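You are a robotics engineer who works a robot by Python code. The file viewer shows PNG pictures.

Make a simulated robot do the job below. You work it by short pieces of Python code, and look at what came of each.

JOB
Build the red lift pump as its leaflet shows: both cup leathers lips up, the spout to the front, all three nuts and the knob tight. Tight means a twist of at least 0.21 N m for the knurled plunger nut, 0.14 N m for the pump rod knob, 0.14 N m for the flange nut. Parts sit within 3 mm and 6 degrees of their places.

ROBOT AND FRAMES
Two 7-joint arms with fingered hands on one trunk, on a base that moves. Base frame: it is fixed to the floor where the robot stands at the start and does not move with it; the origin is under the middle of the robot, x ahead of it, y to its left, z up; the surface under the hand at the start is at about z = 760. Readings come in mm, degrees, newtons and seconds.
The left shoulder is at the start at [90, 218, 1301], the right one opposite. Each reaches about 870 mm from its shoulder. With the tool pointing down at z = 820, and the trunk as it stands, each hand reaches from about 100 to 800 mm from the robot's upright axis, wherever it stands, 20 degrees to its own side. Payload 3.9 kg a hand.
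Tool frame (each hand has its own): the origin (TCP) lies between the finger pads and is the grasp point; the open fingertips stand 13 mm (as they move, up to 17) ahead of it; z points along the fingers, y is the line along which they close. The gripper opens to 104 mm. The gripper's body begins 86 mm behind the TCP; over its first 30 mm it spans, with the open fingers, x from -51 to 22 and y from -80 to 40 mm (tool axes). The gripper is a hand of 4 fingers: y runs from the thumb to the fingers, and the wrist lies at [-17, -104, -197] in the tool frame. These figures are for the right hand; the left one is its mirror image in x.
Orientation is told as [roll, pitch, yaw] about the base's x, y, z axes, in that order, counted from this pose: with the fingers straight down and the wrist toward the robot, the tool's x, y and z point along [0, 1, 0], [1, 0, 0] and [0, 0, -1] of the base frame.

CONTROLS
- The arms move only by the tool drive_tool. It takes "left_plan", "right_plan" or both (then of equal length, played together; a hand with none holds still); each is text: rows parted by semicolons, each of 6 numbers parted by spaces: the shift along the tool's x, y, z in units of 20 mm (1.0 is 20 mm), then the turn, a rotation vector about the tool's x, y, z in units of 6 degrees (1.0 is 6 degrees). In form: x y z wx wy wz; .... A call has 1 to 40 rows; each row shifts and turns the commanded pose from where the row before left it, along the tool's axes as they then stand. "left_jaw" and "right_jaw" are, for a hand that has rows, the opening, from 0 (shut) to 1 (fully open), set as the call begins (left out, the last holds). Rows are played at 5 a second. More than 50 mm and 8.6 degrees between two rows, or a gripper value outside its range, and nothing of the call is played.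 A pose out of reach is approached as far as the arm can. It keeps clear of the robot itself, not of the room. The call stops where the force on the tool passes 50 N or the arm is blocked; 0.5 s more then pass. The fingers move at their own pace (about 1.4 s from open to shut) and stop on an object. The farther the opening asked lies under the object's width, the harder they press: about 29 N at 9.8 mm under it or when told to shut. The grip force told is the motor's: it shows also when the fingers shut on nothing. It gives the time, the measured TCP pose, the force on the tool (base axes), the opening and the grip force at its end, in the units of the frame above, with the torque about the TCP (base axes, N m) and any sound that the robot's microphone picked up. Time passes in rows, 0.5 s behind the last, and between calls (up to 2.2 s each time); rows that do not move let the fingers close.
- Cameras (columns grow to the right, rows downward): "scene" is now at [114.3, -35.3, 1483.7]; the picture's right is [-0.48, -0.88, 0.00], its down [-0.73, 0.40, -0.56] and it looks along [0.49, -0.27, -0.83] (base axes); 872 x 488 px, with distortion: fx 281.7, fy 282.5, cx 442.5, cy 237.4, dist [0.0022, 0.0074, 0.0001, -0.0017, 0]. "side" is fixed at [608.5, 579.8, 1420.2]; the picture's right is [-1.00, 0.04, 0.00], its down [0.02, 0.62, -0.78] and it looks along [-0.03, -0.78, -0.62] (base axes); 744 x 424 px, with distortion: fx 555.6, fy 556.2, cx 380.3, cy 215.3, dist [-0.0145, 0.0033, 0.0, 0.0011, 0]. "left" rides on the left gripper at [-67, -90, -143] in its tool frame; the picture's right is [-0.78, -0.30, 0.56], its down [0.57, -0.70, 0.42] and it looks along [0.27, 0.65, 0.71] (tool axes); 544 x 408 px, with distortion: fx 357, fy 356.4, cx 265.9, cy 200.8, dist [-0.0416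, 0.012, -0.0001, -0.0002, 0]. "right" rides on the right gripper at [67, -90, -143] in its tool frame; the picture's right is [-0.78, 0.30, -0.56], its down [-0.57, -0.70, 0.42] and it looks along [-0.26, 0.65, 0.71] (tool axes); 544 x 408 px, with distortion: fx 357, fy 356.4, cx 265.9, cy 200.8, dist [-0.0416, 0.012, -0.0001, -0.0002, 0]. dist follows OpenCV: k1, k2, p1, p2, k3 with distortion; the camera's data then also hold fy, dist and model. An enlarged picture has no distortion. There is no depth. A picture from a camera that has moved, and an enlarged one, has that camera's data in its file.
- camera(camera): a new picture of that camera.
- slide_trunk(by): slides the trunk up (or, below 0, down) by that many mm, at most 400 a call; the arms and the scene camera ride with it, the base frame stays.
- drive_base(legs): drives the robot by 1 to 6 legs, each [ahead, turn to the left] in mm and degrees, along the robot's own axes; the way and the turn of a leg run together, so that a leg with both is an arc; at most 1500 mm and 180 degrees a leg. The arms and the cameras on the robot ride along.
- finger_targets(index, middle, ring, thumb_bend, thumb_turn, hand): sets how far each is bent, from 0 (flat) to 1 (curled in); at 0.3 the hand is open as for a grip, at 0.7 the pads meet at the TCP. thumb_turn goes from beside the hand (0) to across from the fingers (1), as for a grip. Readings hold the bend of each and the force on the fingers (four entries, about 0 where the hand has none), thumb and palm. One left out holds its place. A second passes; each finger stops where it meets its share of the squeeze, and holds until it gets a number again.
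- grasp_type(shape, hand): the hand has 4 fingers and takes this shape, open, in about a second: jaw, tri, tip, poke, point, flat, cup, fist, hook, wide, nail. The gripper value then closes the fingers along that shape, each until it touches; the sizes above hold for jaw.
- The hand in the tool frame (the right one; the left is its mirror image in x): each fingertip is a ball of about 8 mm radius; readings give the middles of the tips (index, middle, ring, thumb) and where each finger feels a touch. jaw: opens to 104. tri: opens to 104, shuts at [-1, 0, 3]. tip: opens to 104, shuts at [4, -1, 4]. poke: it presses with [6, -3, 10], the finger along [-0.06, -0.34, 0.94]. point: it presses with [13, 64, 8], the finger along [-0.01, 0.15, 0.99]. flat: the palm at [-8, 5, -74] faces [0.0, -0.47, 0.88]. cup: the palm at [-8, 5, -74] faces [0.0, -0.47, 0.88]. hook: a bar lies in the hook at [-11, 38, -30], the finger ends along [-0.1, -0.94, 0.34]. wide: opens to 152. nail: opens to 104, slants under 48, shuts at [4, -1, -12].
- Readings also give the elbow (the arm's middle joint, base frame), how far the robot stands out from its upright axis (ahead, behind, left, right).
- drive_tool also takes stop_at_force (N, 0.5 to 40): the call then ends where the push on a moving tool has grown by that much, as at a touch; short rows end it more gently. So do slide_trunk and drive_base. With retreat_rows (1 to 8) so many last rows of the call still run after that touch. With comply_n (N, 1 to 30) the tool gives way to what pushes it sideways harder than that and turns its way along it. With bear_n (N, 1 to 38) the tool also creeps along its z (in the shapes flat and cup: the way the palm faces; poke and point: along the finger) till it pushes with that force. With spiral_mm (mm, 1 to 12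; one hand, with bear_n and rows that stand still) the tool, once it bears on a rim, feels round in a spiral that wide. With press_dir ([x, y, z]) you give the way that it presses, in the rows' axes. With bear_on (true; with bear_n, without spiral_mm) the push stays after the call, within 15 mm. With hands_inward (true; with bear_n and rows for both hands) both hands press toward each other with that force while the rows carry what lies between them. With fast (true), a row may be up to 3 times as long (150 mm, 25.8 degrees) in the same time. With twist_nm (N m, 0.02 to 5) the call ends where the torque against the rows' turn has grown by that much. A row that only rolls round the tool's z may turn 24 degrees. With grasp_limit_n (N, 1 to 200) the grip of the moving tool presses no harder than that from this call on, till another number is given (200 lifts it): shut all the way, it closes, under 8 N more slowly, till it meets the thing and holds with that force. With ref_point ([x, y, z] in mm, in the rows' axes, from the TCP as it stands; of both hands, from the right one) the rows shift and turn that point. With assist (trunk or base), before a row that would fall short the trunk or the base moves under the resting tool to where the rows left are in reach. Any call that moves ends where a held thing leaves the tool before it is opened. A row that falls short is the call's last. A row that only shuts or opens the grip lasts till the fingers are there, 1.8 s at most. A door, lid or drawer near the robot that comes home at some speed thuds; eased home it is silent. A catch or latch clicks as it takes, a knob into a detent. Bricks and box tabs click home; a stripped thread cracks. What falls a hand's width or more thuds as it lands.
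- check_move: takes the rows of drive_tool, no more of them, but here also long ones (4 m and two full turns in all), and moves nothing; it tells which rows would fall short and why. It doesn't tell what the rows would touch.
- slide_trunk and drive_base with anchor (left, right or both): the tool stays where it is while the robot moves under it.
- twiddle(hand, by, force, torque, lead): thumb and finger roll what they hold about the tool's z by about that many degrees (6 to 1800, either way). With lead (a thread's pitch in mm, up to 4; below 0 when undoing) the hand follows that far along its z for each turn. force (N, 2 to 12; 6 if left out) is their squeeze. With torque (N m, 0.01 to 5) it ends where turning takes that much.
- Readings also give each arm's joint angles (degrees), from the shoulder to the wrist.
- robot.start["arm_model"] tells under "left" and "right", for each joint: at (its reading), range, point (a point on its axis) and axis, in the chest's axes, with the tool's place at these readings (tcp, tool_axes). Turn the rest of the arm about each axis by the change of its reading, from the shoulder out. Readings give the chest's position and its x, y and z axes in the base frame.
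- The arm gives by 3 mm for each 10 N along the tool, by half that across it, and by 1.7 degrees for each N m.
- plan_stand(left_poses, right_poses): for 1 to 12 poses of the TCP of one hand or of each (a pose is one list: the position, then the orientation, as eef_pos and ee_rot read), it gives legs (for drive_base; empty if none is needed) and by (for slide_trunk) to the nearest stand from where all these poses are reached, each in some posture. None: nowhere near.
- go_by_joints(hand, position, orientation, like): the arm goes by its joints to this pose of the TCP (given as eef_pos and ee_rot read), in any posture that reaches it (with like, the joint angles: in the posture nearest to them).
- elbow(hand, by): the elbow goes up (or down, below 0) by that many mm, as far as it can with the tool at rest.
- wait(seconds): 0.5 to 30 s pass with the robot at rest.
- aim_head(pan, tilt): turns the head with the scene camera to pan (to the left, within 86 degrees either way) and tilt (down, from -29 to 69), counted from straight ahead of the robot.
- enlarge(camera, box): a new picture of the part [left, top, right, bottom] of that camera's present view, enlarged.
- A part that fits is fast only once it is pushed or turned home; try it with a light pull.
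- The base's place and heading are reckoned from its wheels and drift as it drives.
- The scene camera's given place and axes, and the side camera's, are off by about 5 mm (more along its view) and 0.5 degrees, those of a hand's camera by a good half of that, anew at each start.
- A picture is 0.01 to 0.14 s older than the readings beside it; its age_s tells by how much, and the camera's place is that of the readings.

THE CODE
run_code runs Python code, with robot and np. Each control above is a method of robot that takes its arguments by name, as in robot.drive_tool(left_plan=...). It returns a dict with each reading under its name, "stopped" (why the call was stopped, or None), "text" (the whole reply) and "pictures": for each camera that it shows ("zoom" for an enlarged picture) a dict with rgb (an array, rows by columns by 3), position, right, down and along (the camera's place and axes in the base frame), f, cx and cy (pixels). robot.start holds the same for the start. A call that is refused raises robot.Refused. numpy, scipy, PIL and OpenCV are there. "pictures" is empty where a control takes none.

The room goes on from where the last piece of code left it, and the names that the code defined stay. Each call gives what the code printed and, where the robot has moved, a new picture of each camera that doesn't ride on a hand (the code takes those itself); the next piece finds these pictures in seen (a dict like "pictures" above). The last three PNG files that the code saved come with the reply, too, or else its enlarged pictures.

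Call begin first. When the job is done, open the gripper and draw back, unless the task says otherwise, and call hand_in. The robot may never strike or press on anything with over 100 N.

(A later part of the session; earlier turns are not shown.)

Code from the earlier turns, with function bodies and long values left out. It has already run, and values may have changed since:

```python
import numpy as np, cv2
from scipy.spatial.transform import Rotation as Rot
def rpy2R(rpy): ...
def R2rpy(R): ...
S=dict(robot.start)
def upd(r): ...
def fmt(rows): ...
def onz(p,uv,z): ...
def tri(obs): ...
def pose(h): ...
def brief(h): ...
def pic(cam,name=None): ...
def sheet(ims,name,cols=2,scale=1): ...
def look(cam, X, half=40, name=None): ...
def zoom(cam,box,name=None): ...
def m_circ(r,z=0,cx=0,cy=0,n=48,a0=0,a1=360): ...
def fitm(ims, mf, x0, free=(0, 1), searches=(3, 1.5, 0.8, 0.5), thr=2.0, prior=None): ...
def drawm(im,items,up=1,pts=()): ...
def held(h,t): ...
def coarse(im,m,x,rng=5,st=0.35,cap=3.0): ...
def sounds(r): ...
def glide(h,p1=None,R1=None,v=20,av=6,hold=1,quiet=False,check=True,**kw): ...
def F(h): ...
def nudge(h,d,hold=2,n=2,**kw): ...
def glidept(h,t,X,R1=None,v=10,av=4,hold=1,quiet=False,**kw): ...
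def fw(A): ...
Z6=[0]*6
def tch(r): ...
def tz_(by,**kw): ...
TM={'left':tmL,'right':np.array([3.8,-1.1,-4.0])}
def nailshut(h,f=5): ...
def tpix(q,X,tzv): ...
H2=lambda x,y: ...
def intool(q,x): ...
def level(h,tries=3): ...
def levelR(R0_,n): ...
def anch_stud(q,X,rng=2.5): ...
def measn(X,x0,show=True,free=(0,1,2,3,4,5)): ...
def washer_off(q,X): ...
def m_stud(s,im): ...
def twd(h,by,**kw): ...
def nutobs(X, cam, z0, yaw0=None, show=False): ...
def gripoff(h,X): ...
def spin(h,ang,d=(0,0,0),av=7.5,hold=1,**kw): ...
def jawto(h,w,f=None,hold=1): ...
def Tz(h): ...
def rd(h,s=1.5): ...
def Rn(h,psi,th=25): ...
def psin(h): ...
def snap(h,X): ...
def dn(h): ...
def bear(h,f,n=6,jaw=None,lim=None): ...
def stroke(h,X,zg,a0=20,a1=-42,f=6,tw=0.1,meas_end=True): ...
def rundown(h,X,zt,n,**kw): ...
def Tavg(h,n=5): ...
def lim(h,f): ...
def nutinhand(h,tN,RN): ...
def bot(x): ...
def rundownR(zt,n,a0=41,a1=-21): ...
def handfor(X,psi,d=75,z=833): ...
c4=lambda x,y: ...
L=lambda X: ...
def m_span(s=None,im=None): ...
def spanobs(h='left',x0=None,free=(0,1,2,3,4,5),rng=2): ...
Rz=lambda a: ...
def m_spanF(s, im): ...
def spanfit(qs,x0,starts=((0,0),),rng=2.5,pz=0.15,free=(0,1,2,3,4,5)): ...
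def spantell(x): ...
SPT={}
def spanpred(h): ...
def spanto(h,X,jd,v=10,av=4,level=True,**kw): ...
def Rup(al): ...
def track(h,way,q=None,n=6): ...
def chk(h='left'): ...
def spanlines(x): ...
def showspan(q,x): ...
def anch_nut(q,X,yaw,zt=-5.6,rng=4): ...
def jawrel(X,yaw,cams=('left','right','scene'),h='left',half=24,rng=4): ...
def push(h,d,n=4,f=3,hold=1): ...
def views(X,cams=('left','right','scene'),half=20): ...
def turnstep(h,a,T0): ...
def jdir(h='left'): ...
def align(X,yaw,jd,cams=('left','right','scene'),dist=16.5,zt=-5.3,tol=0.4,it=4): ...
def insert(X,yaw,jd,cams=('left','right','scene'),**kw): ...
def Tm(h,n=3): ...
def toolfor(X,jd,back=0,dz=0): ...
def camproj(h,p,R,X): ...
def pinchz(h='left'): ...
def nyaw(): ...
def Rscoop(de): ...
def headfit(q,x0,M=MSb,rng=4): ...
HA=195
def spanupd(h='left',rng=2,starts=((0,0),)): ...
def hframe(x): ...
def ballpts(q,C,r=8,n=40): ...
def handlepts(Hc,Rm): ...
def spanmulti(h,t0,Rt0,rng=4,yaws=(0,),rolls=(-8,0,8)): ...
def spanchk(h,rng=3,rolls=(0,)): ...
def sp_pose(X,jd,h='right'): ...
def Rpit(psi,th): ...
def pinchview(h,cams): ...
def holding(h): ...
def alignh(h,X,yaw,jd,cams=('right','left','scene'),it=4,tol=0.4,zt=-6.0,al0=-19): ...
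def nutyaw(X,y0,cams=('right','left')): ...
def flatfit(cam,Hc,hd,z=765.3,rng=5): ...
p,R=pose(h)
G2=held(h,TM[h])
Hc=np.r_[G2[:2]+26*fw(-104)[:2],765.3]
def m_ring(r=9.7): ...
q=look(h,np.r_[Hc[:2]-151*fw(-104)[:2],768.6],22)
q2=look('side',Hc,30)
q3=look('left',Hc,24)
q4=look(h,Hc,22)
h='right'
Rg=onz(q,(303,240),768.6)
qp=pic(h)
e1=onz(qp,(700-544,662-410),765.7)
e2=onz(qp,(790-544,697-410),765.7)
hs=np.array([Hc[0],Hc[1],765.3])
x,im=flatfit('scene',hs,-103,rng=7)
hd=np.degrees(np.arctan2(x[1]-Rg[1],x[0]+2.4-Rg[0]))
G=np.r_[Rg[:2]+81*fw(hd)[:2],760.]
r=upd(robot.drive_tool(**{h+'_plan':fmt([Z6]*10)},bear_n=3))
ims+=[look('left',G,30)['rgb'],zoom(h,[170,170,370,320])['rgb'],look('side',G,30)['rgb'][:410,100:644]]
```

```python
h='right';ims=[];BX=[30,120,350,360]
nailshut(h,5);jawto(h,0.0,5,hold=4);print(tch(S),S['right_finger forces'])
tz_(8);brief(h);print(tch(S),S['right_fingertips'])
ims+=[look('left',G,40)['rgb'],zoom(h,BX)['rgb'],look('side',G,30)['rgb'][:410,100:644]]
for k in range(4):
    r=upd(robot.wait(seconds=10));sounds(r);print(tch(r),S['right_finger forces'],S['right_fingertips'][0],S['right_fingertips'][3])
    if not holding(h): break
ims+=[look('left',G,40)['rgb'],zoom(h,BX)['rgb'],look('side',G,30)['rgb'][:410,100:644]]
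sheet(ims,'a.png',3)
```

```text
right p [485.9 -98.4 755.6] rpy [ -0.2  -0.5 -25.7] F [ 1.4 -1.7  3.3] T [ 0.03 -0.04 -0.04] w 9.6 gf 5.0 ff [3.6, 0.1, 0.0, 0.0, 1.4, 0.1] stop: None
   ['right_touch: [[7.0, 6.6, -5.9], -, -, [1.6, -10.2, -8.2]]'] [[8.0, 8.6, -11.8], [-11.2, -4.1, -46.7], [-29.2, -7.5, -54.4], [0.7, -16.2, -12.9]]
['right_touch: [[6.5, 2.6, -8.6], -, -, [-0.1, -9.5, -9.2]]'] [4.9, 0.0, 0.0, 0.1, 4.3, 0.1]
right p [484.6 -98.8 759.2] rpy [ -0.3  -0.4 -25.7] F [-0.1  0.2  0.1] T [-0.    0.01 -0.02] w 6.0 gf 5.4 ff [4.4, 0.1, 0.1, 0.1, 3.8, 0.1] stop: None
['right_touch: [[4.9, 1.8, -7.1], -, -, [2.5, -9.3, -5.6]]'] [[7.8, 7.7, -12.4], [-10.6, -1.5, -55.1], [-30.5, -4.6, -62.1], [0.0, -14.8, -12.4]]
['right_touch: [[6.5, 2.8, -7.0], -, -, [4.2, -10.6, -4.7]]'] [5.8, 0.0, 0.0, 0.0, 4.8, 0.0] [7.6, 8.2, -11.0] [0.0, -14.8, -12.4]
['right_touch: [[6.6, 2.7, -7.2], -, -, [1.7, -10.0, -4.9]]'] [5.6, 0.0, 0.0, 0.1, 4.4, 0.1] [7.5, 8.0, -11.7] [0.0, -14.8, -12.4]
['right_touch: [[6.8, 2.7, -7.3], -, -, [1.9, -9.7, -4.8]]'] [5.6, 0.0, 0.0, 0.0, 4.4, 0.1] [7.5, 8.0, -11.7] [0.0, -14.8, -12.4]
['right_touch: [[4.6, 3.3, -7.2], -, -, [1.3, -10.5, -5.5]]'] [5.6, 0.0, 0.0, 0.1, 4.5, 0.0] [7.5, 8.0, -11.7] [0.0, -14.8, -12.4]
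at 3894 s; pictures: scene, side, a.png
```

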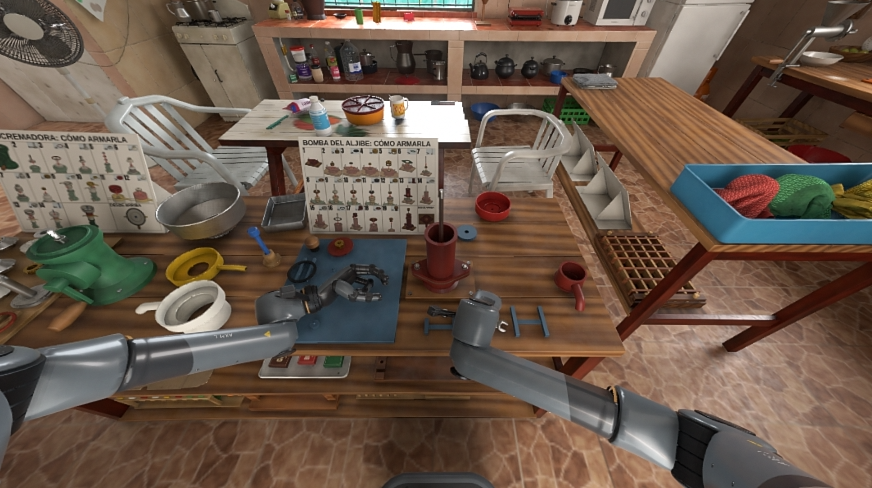

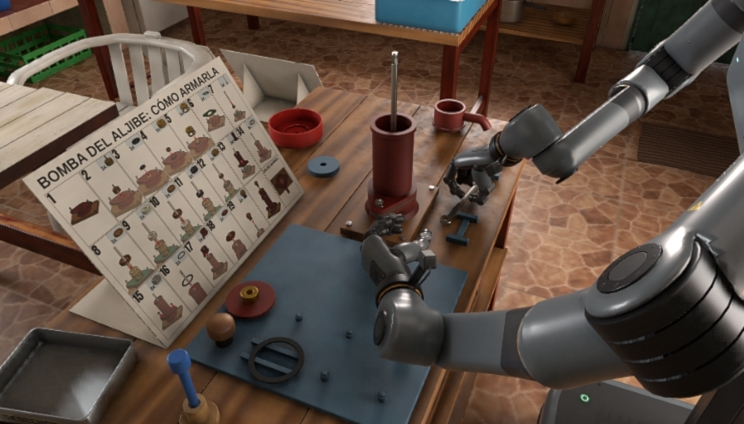

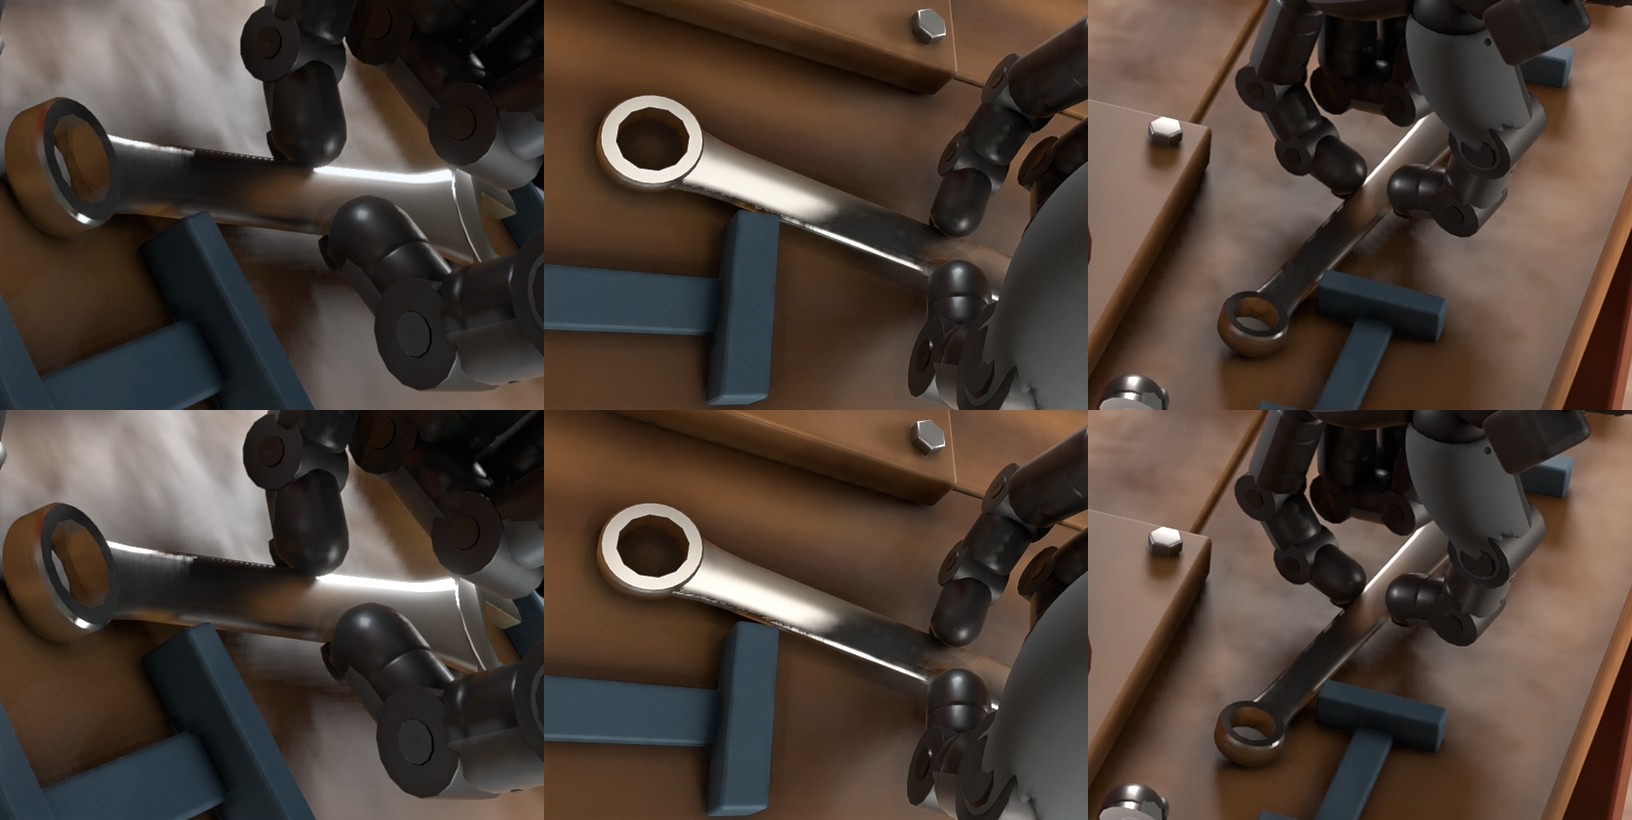

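```python
h='right';ims=[]
tz_(9);brief(h);print(tch(S),S['right_fingertips'])
G=held(h,TM[h])
qa=look(h,held(h,(84,-15,-8)),22);qb=look('scene',G+70*fw(-100),30);qc=look('left',G+80*fw(80),24);qd=look('side',G,90)
sheet([qa['rgb'],qc['rgb'],zoom(h,BX)['rgb'],qb['rgb'][40:450,164:708],qd['rgb'][:410,100:644],look('left',G,40)['rgb']],'a.png',3)
```

```text
right p [485.7 -98.7 770.5] rpy [ -0.2  -0.4 -25.7] F [-0.8 -0.8 -0.1] T [0.01 0.02 0.02] w 5.6 gf 4.8 ff [5.4, 0.1, 0.0, 0.0, 4.4, 0.0] stop: None
['right_touch: [[6.0, 2.3, -7.6], -, -, [2.5, -9.6, -5.1]]'] [[7.5, 8.0, -11.7], [-10.6, -1.5, -55.1], [-30.5, -4.6, -62.1], [0.0, -14.8, -12.4]]
at 3895 s; pictures: scene, side, a.png
```

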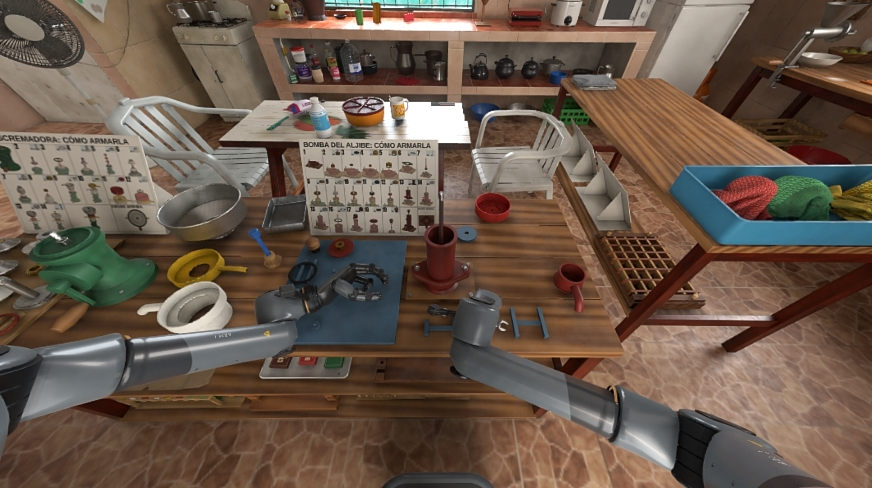

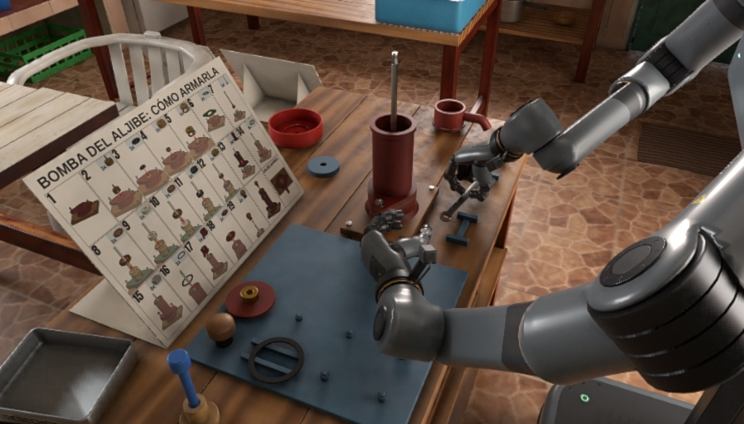

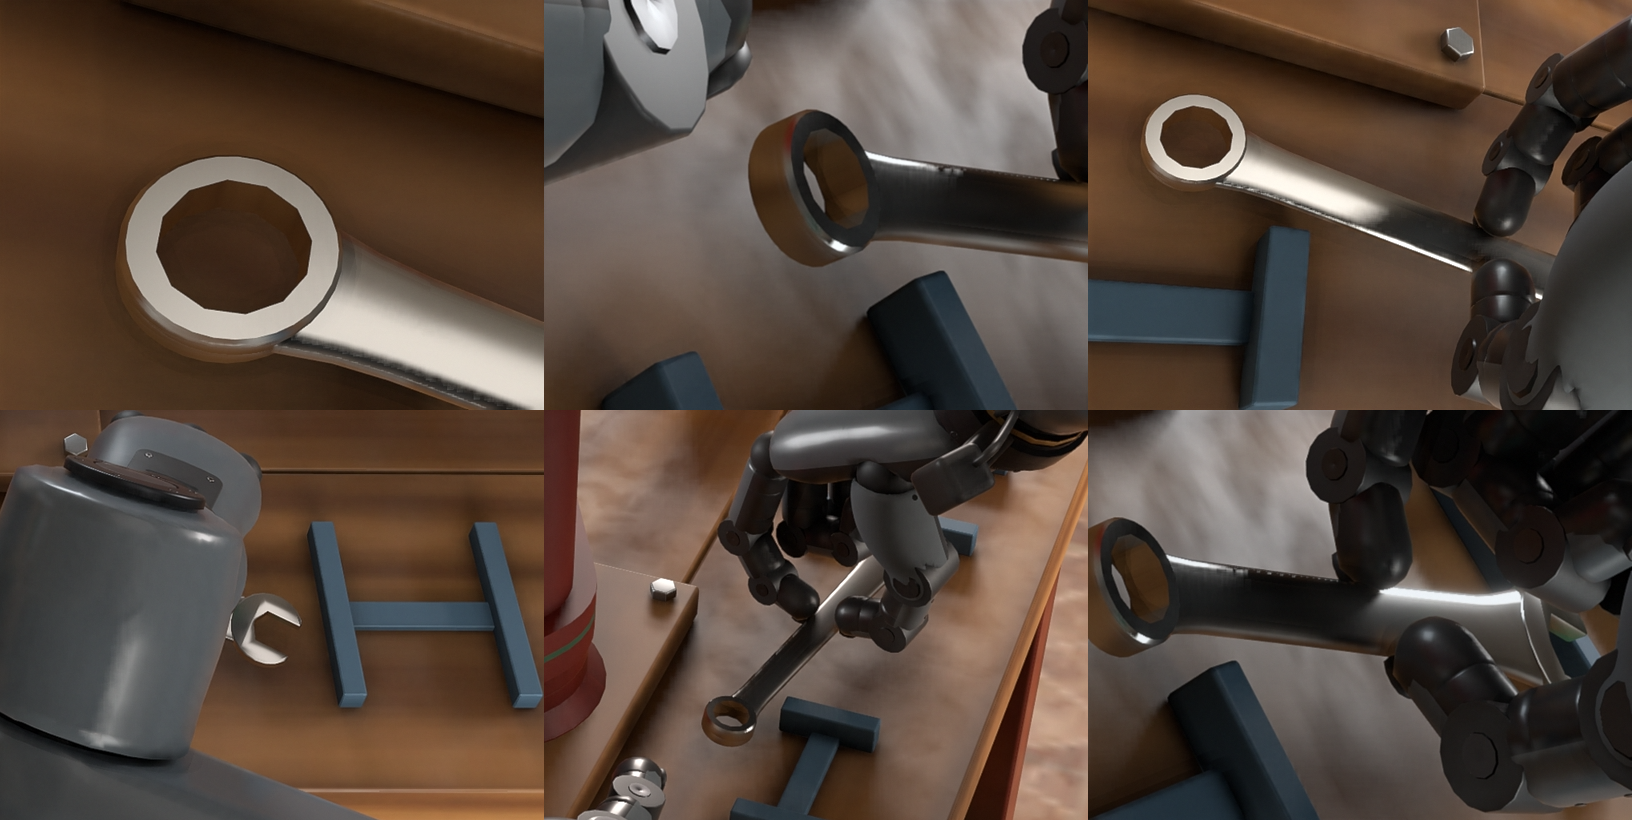

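```python
h='right'
Rg,e=tri([(qa,(234,247)),(qc,(835-544,181))]);print(Rg,e)
def m_ringtop(s,im): return np.vstack([m_circ(9.25,n=48),m_circ(6.55,n=36)])
def m_ringS(s,im): return np.vstack([m_circ(s[0],n=48),m_circ(s[1],n=36)])
xr,n,m=fitm([qa,qc],m_ringS,np.r_[Rg,0,-12,0,9.3,6.6],free=(0,1,2,3,4,6,7),searches=(1.2,.8,.5,.35));print(xr.round(2),n,m)
nr=Rot.from_rotvec(np.radians(xr[3:6])).as_matrix()[:,2];print('normal',nr)
Pm=held(h,(4.2,-3.6,-6.3));ax=Pm-(xr[:3]-4.35*nr);print(ax,np.linalg.norm(ax));ax/=np.linalg.norm(ax)
nn=nr-ax*(nr@ax);nn/=np.linalg.norm(nn);Rh=np.c_[ax,np.cross(nn,ax),nn];print(Rot.from_matrix(Rh).as_euler('ZYX',degrees=True))
Hc=xr[:3]+Rh@[151,0,-1.7];xh=np.r_[Hc,np.degrees(Rot.from_matrix(Rh@Rz(-15)).as_rotvec())];print(Hc)
p,R=pose(h);SPT[h]=(R.T@(Hc-p),R.T@Rh@Rz(-15));print(SPT[h]);m_spanF.x=xh
sheet([drawm(qa,[(m_ringS,xr)]),drawm(qc,[(m_ringS,xr)]),drawm(qb,[(m_spanF(0,qb),xh)])[40:450,164:708]],'a.png',3)
```

```text
[501.77 -13.83 779.62] [0.7, 0.7]
[502.45 -14.08 780.2   -0.73  -7.32   0.    10.16   7.31] 106 0.08
normal [-0.13  0.01  0.99]
[-18.73 -79.15   0.87] 81.33595462433532
[-103.31   -0.61    7.29]
[ 467.88 -161.08  780.14]
(array([-64.01,  11.06,  -9.34]), array([[-1.  , -0.05, -0.02],
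       [-0.04,  0.99, -0.12],
       [ 0.03, -0.12, -0.99]]))
at 3895 s; pictures: a.png
```

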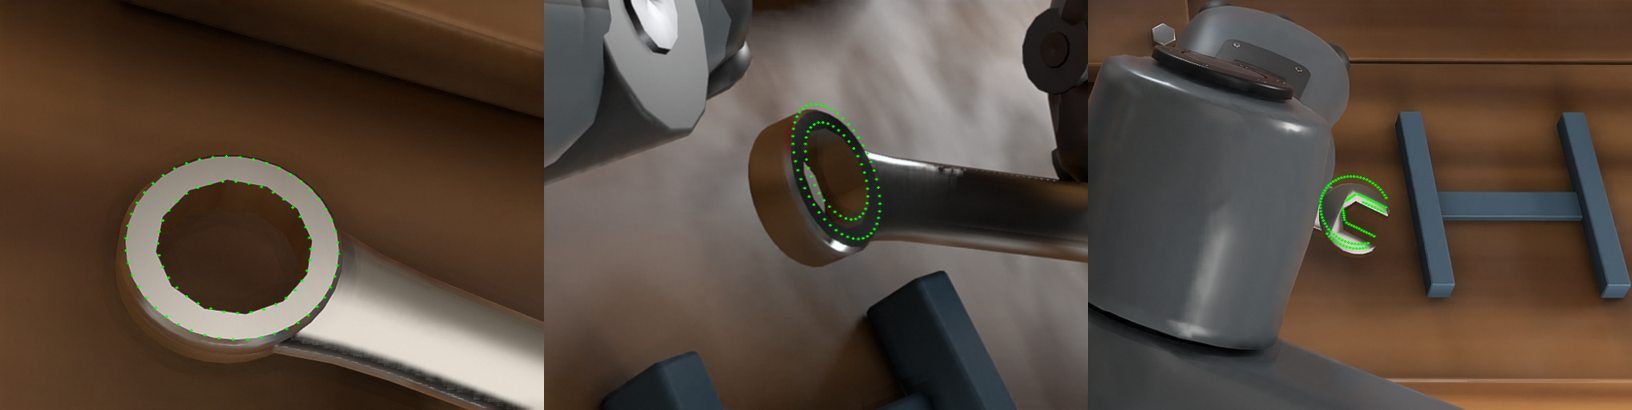

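```python
h='right';ims=[]
PM=np.array([4.2,-3.6,-6.3])
tz_(5)
p,R=pose(h);z=held(h,PM)[2]
glidept(h,PM,[505,-125,z],Rz(56)@R,v=6,av=3);print(tch(S),S['right_finger forces'])
if holding(h):
    glidept(h,PM,[521,-132,z],Rz(113.3)@R,v=6,av=3);print(tch(S),S['right_finger forces'])
x=spanpred(h);print(x[:3])
sheet([look('scene',x[:3],40)['rgb'][40:450,164:708],pic(h)['rgb'],look('side',held(h,PM),80)['rgb'][:410,100:644],look('left',held(h,PM),90)['rgb']],'a.png',2)
```

```text
at [ 503.  -123.7  782.2] F [ 0.5  0.1 -1.2] [29.1, 56.8, -69.9, 108.6, 18.1, -38.8, 51.1] 
['right_touch: [[6.7, 2.4, -7.1], -, -, [2.5, -10.2, -5.1]]'] [5.3, 0.1, 0.0, 0.0, 4.3, 0.1]
  at [ 520.7 -133.9  781. ] F [-0.8  0.2 -0.1] [59.5, 55.1, -86.5, 90.3, 114.8, -35.9, -63.3] 
['right_touch: [[5.7, 2.9, -7.0], -, -, [4.9, -10.4, -3.9]]'] [4.9, 0.0, 0.0, 0.1, 4.1, 0.0]
[ 589.42 -122.15  784.47]
at 3908 s; pictures: scene, side, a.png
```

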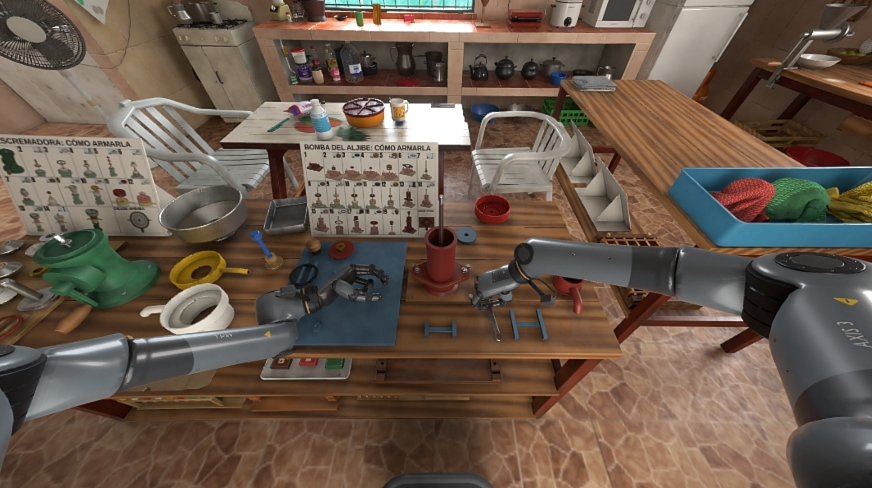

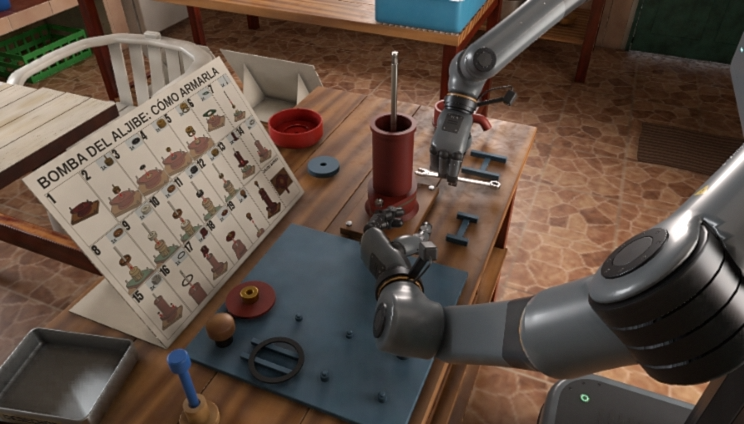

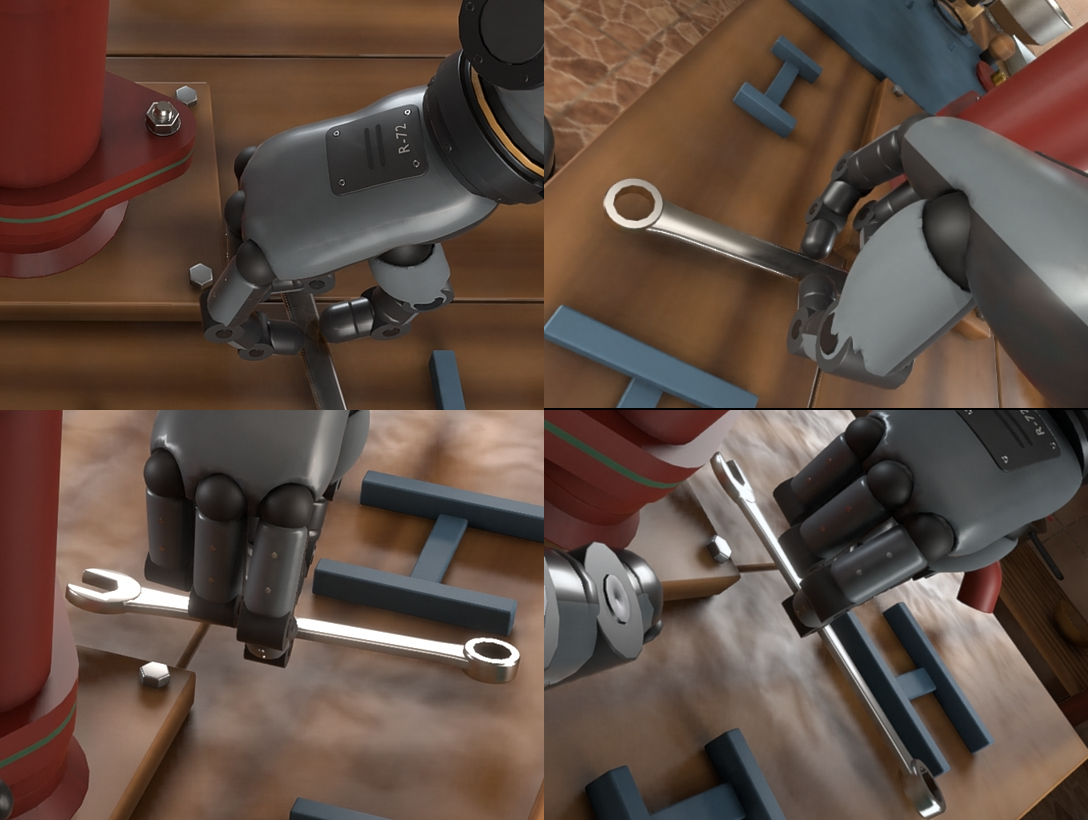

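```python
h='right';ims=[]
def m_ringT(s,im): return np.vstack([m_circ(10.16,n=48),m_circ(7.31,n=36)])
def ringupd(h,PM):
    x=spanpred(h);Rh=hframe(x);C=x[:3]+Rh@[-151,0,1.7];q=look(h,C,20)
    x0=np.r_[C,np.degrees(Rot.from_matrix(Rh).as_rotvec())];x0=coarse(q,m_ringT(0,q),x0,8)
    xr,n,m=fitm([q],m_ringT(0,q),x0,free=(0,1,2,3,4,5),searches=(1.2,.8,.5,.35),prior=np.array([0,0,0.05,.003,.003,.003]))
    nr=Rot.from_rotvec(np.radians(xr[3:6])).as_matrix()[:,2];ax=held(h,PM)-(xr[:3]-4.35*nr);L=np.linalg.norm(ax);ax/=L
    nn=nr-ax*(nr@ax);nn/=np.linalg.norm(nn);Rh=np.c_[ax,np.cross(nn,ax),nn];Hc=xr[:3]+Rh@[151,0,-1.7]
    print('  ring',xr[:3].round(1),n,m,'L',L.round(1),'yaw,pitch,roll',Rot.from_matrix(Rh).as_euler('ZYX',degrees=True).round(1),'head',Hc.round(1))
    p,R=pose(h)
    if n>50: SPT[h]=(R.T@(Hc-p),R.T@Rh@Rz(-15 if HA==195 else 15))
    return drawm(q,[(m_ringT(0,q),xr)])
ims.append(ringupd(h,PM))
Rw=Rz(10)@Rot.from_euler('y',-1.4,degrees=True).as_matrix()@Rot.from_euler('x',29,degrees=True).as_matrix()
R1=Rw@Rz(-15)@SPT[h][1].T;print(R2rpy(R1))
glidept(h,SPT[h][0],[590,-109,784],R1,v=4,av=2.5);print(tch(S),S['right_finger forces'])
ims.append(ringupd(h,PM));x=spanpred(h);m_spanF.x=x
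for c in ('side','left','scene'):
    q=look(c,x[:3],26);im=drawm(q,[(m_spanF(0,q),x),(np.array([[u,-99,773,1,0,0] for u in range(545,640,3)],float),np.zeros(6))]);H_,W_=im.shape[:2];ims.append(im[(H_-408)//2:(H_+408)//2,(W_-544)//2:(W_+544)//2])
sheet(ims,'a.png',3)
```

```text
ring [ 440.7 -148.2  784.4] 88 0.02 L 81.0 yaw,pitch,roll [ 9.7 -0.7  8.4] head [ 589.5 -122.5  784.5]
[  3.5  -20.9   87.56]
  at [ 591.6 -108.   783.7] F [-0.4 -0.7  0. ] [45.4, 49.3, -66.4, 74.1, 136.1, -51.1, -90.5] 
['right_touch: [[5.9, 3.5, -6.4], -, -, [3.8, -9.9, -4.6]]'] [4.5, 0.0, 0.0, 0.0, 4.0, 0.0]
  ring [ 445.6 -143.5  781.8] 53 0.04 L 80.4 yaw,pitch,roll [16.5 -1.4 23.5] head [590.2 -99.9 784. ]
at 3911 s; pictures: scene, side, a.png
```

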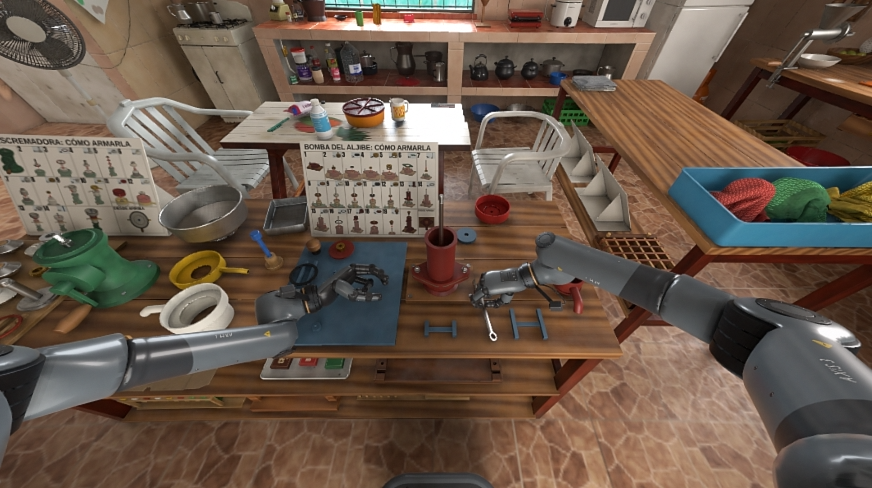

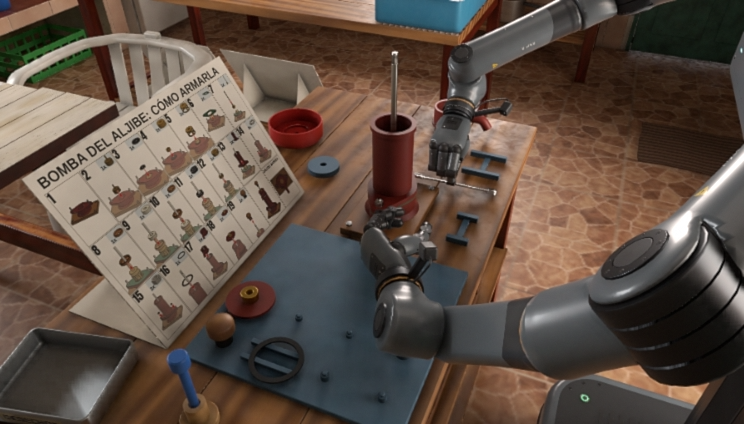

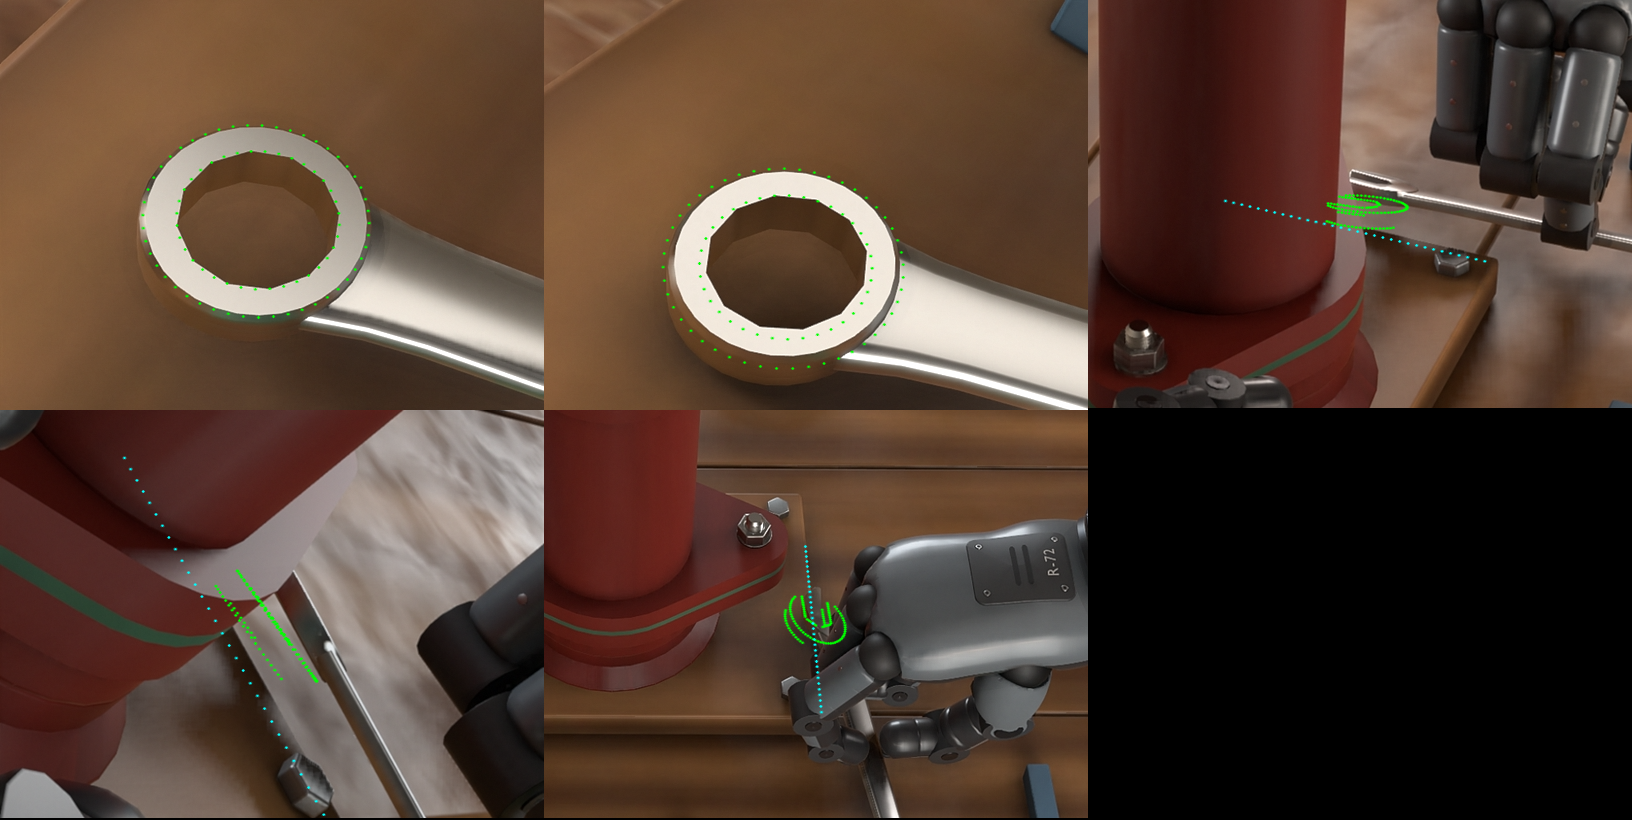

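```python
h='right'
qs={c:look(c,x[:3],26) for c in ('side','left','scene')}
def full(c,uv):
    H_,W_=qs[c]['rgb'].shape[:2];return (uv[0]+(W_-544)//2,uv[1]+(H_-408)//2)
Tp,e=tri([(qs['side'],full('side',(1351-1088,173))),(qs['left'],full('left',(296,573-410))),(qs['scene'],full('scene',(817-544,589-410)))]);print(Tp,e)
ax=Tp-held(h,PM);print(ax)
out=[]
best=None
for ro in (24,29,34):
    Rh=Rz(8)@Rot.from_euler('y',-1.4,degrees=True).as_matrix()@Rot.from_euler('x',ro,degrees=True).as_matrix()
    Hc=Tp-Rh@Rz(-15)@[12.7,7.5,0];xx=np.r_[Hc,np.degrees(Rot.from_matrix(Rh@Rz(-15)).as_rotvec())];m_spanF.x=xx;print(ro,Hc.round(1))
    for c in qs:
        q=qs[c];im=drawm(q,[(m_spanF(0,q),xx)]);H_,W_=im.shape[:2];out.append(cv2.resize(im[(H_-204)//2:(H_+204)//2,(W_-272)//2:(W_+272)//2],None,fx=2,fy=2))
sheet(out,'a.png',3)
```

```text
[594.04 -99.34 795.43] [0.71, 1.46, 1.91]
[71.38 19.45 15.6 ]
24 [ 580.5 -104.9  793.5]
29 [ 580.5 -104.7  793.2]
34 [ 580.5 -104.6  792.9]
at 3911 s; pictures: a.png
```

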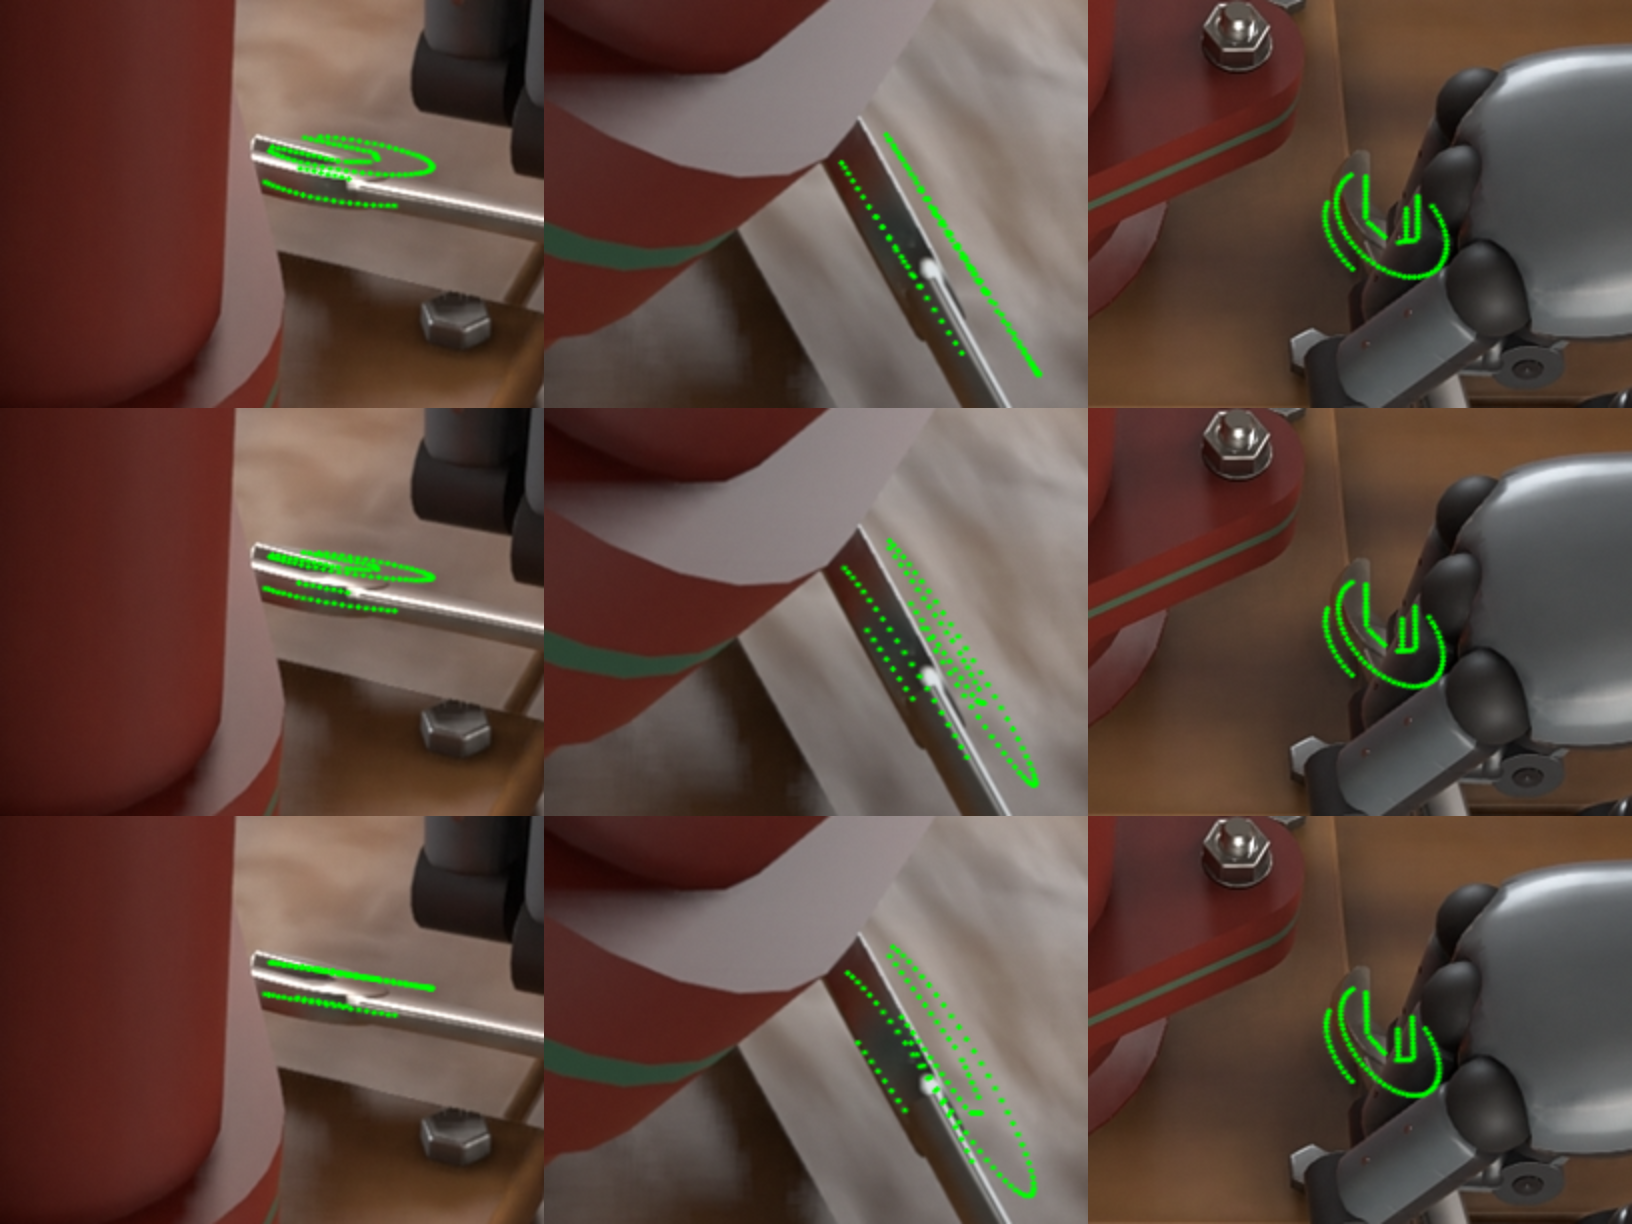

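```python
h='right';ims=[]
def lviews():
    X=np.array([580,-105,775.])
    o=[]
    for c in ('side','left'):
        im=look(c,X+([-40,0,0] if c=='side' else [-15,0,0]),45)['rgb'];H_,W_=im.shape[:2];o.append(im[(H_-408)//2:(H_+408)//2,(W_-544)//2:(W_+544)//2])
    return o+[zoom(h,BX)['rgb']]
nudge(h,[0,-2.5,-4],n=4);print(held(h,PM),tch(S),S['right_finger forces'],F(h));ims+=lviews()
r=push(h,[0,0,-5],n=8,f=1.5);print(held(h,PM),tch(S),S['right_finger forces'],F(h));ims+=lviews()
sheet(ims,'a.png',3)
```

```text
[ 520.66 -120.42  776.37] ['right_touch: [[5.2, 2.3, -6.5], -, -, [1.8, -10.4, -5.6]]'] [5.7, 0.0, 0.0, 0.0, 5.2, 0.0] [-0.23  0.3  -0.95]
right p [ 526.  -114.4  767. ] rpy [  3.9 -20.7  87.6] F [-0.5 -0.   0.4] T [-0.01  0.02 -0.02] w 5.7 gf 4.9 ff [6.9, 0.1, 0.0, 0.0, 5.5, 0.0] stop: None
[ 522.03 -119.97  771.87] ['right_touch: [[4.7, 2.8, -6.6], -, -, [-2.0, -8.5, -4.1]]'] [6.9, 0.1, 0.0, 0.0, 5.5, 0.0] [-0.54 -0.02  0.4 ]
at 3914 s; pictures: scene, side, a.png
```

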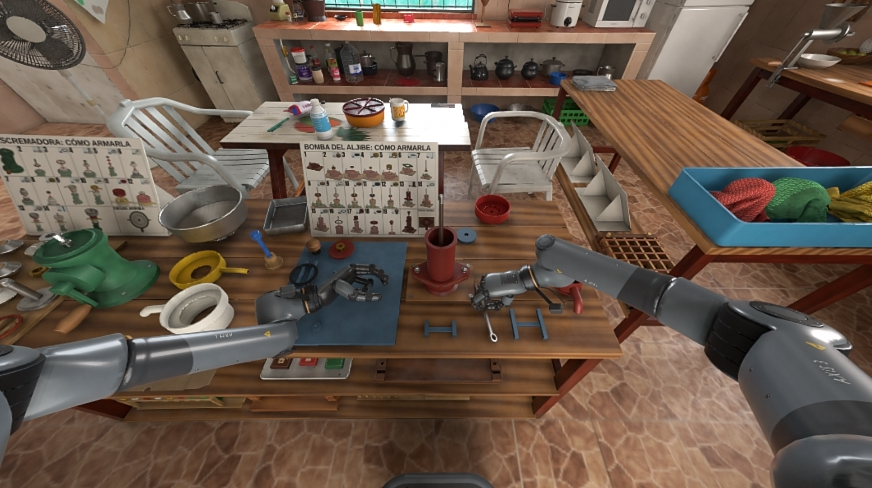

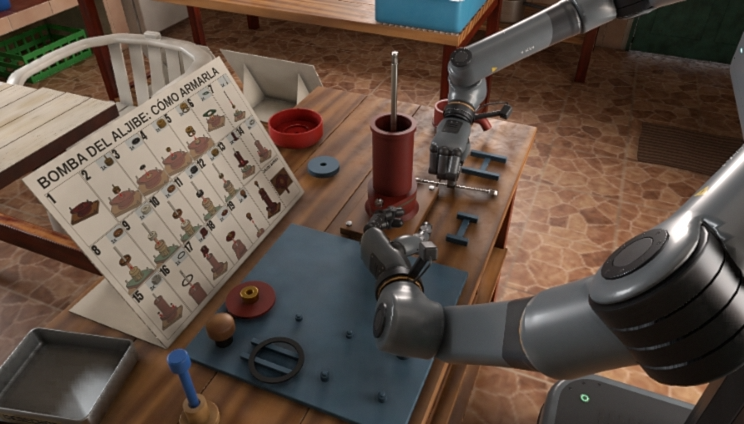

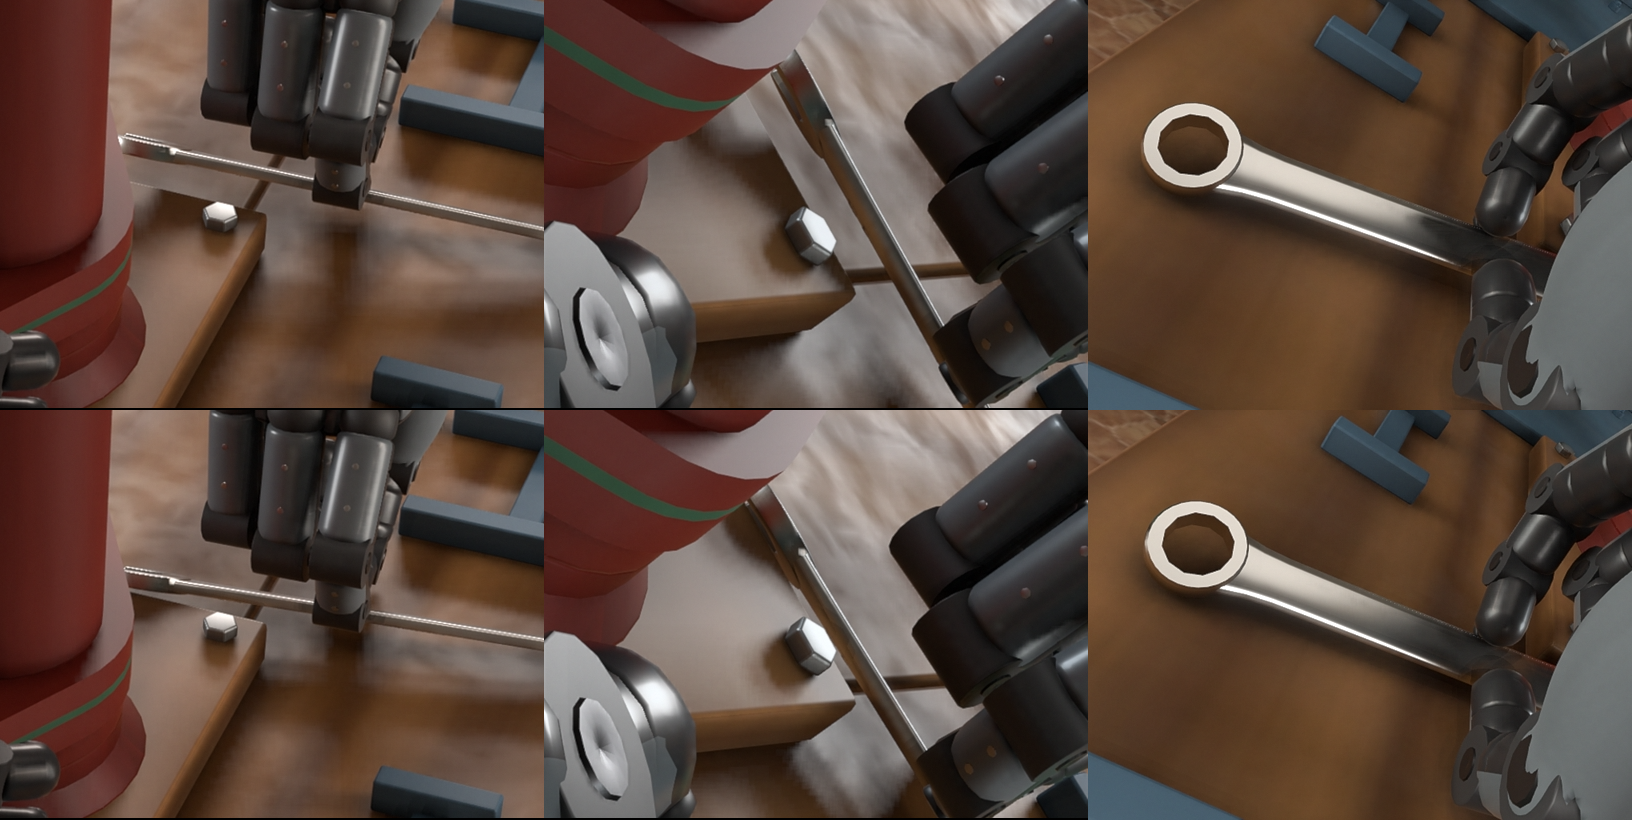

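```python
h='right';X=np.array([586,-105,778.])
qs={c:look(c,X,20) for c in ('side','left','scene')}
ed=np.array([[u,-99,773,1,0,0] for u in range(545,640,3)],float)
sheet([drawm(qs[c],[(ed,np.zeros(6))]) for c in qs],'a.png',2)
```

```text
at 3914 s; pictures: a.png
```

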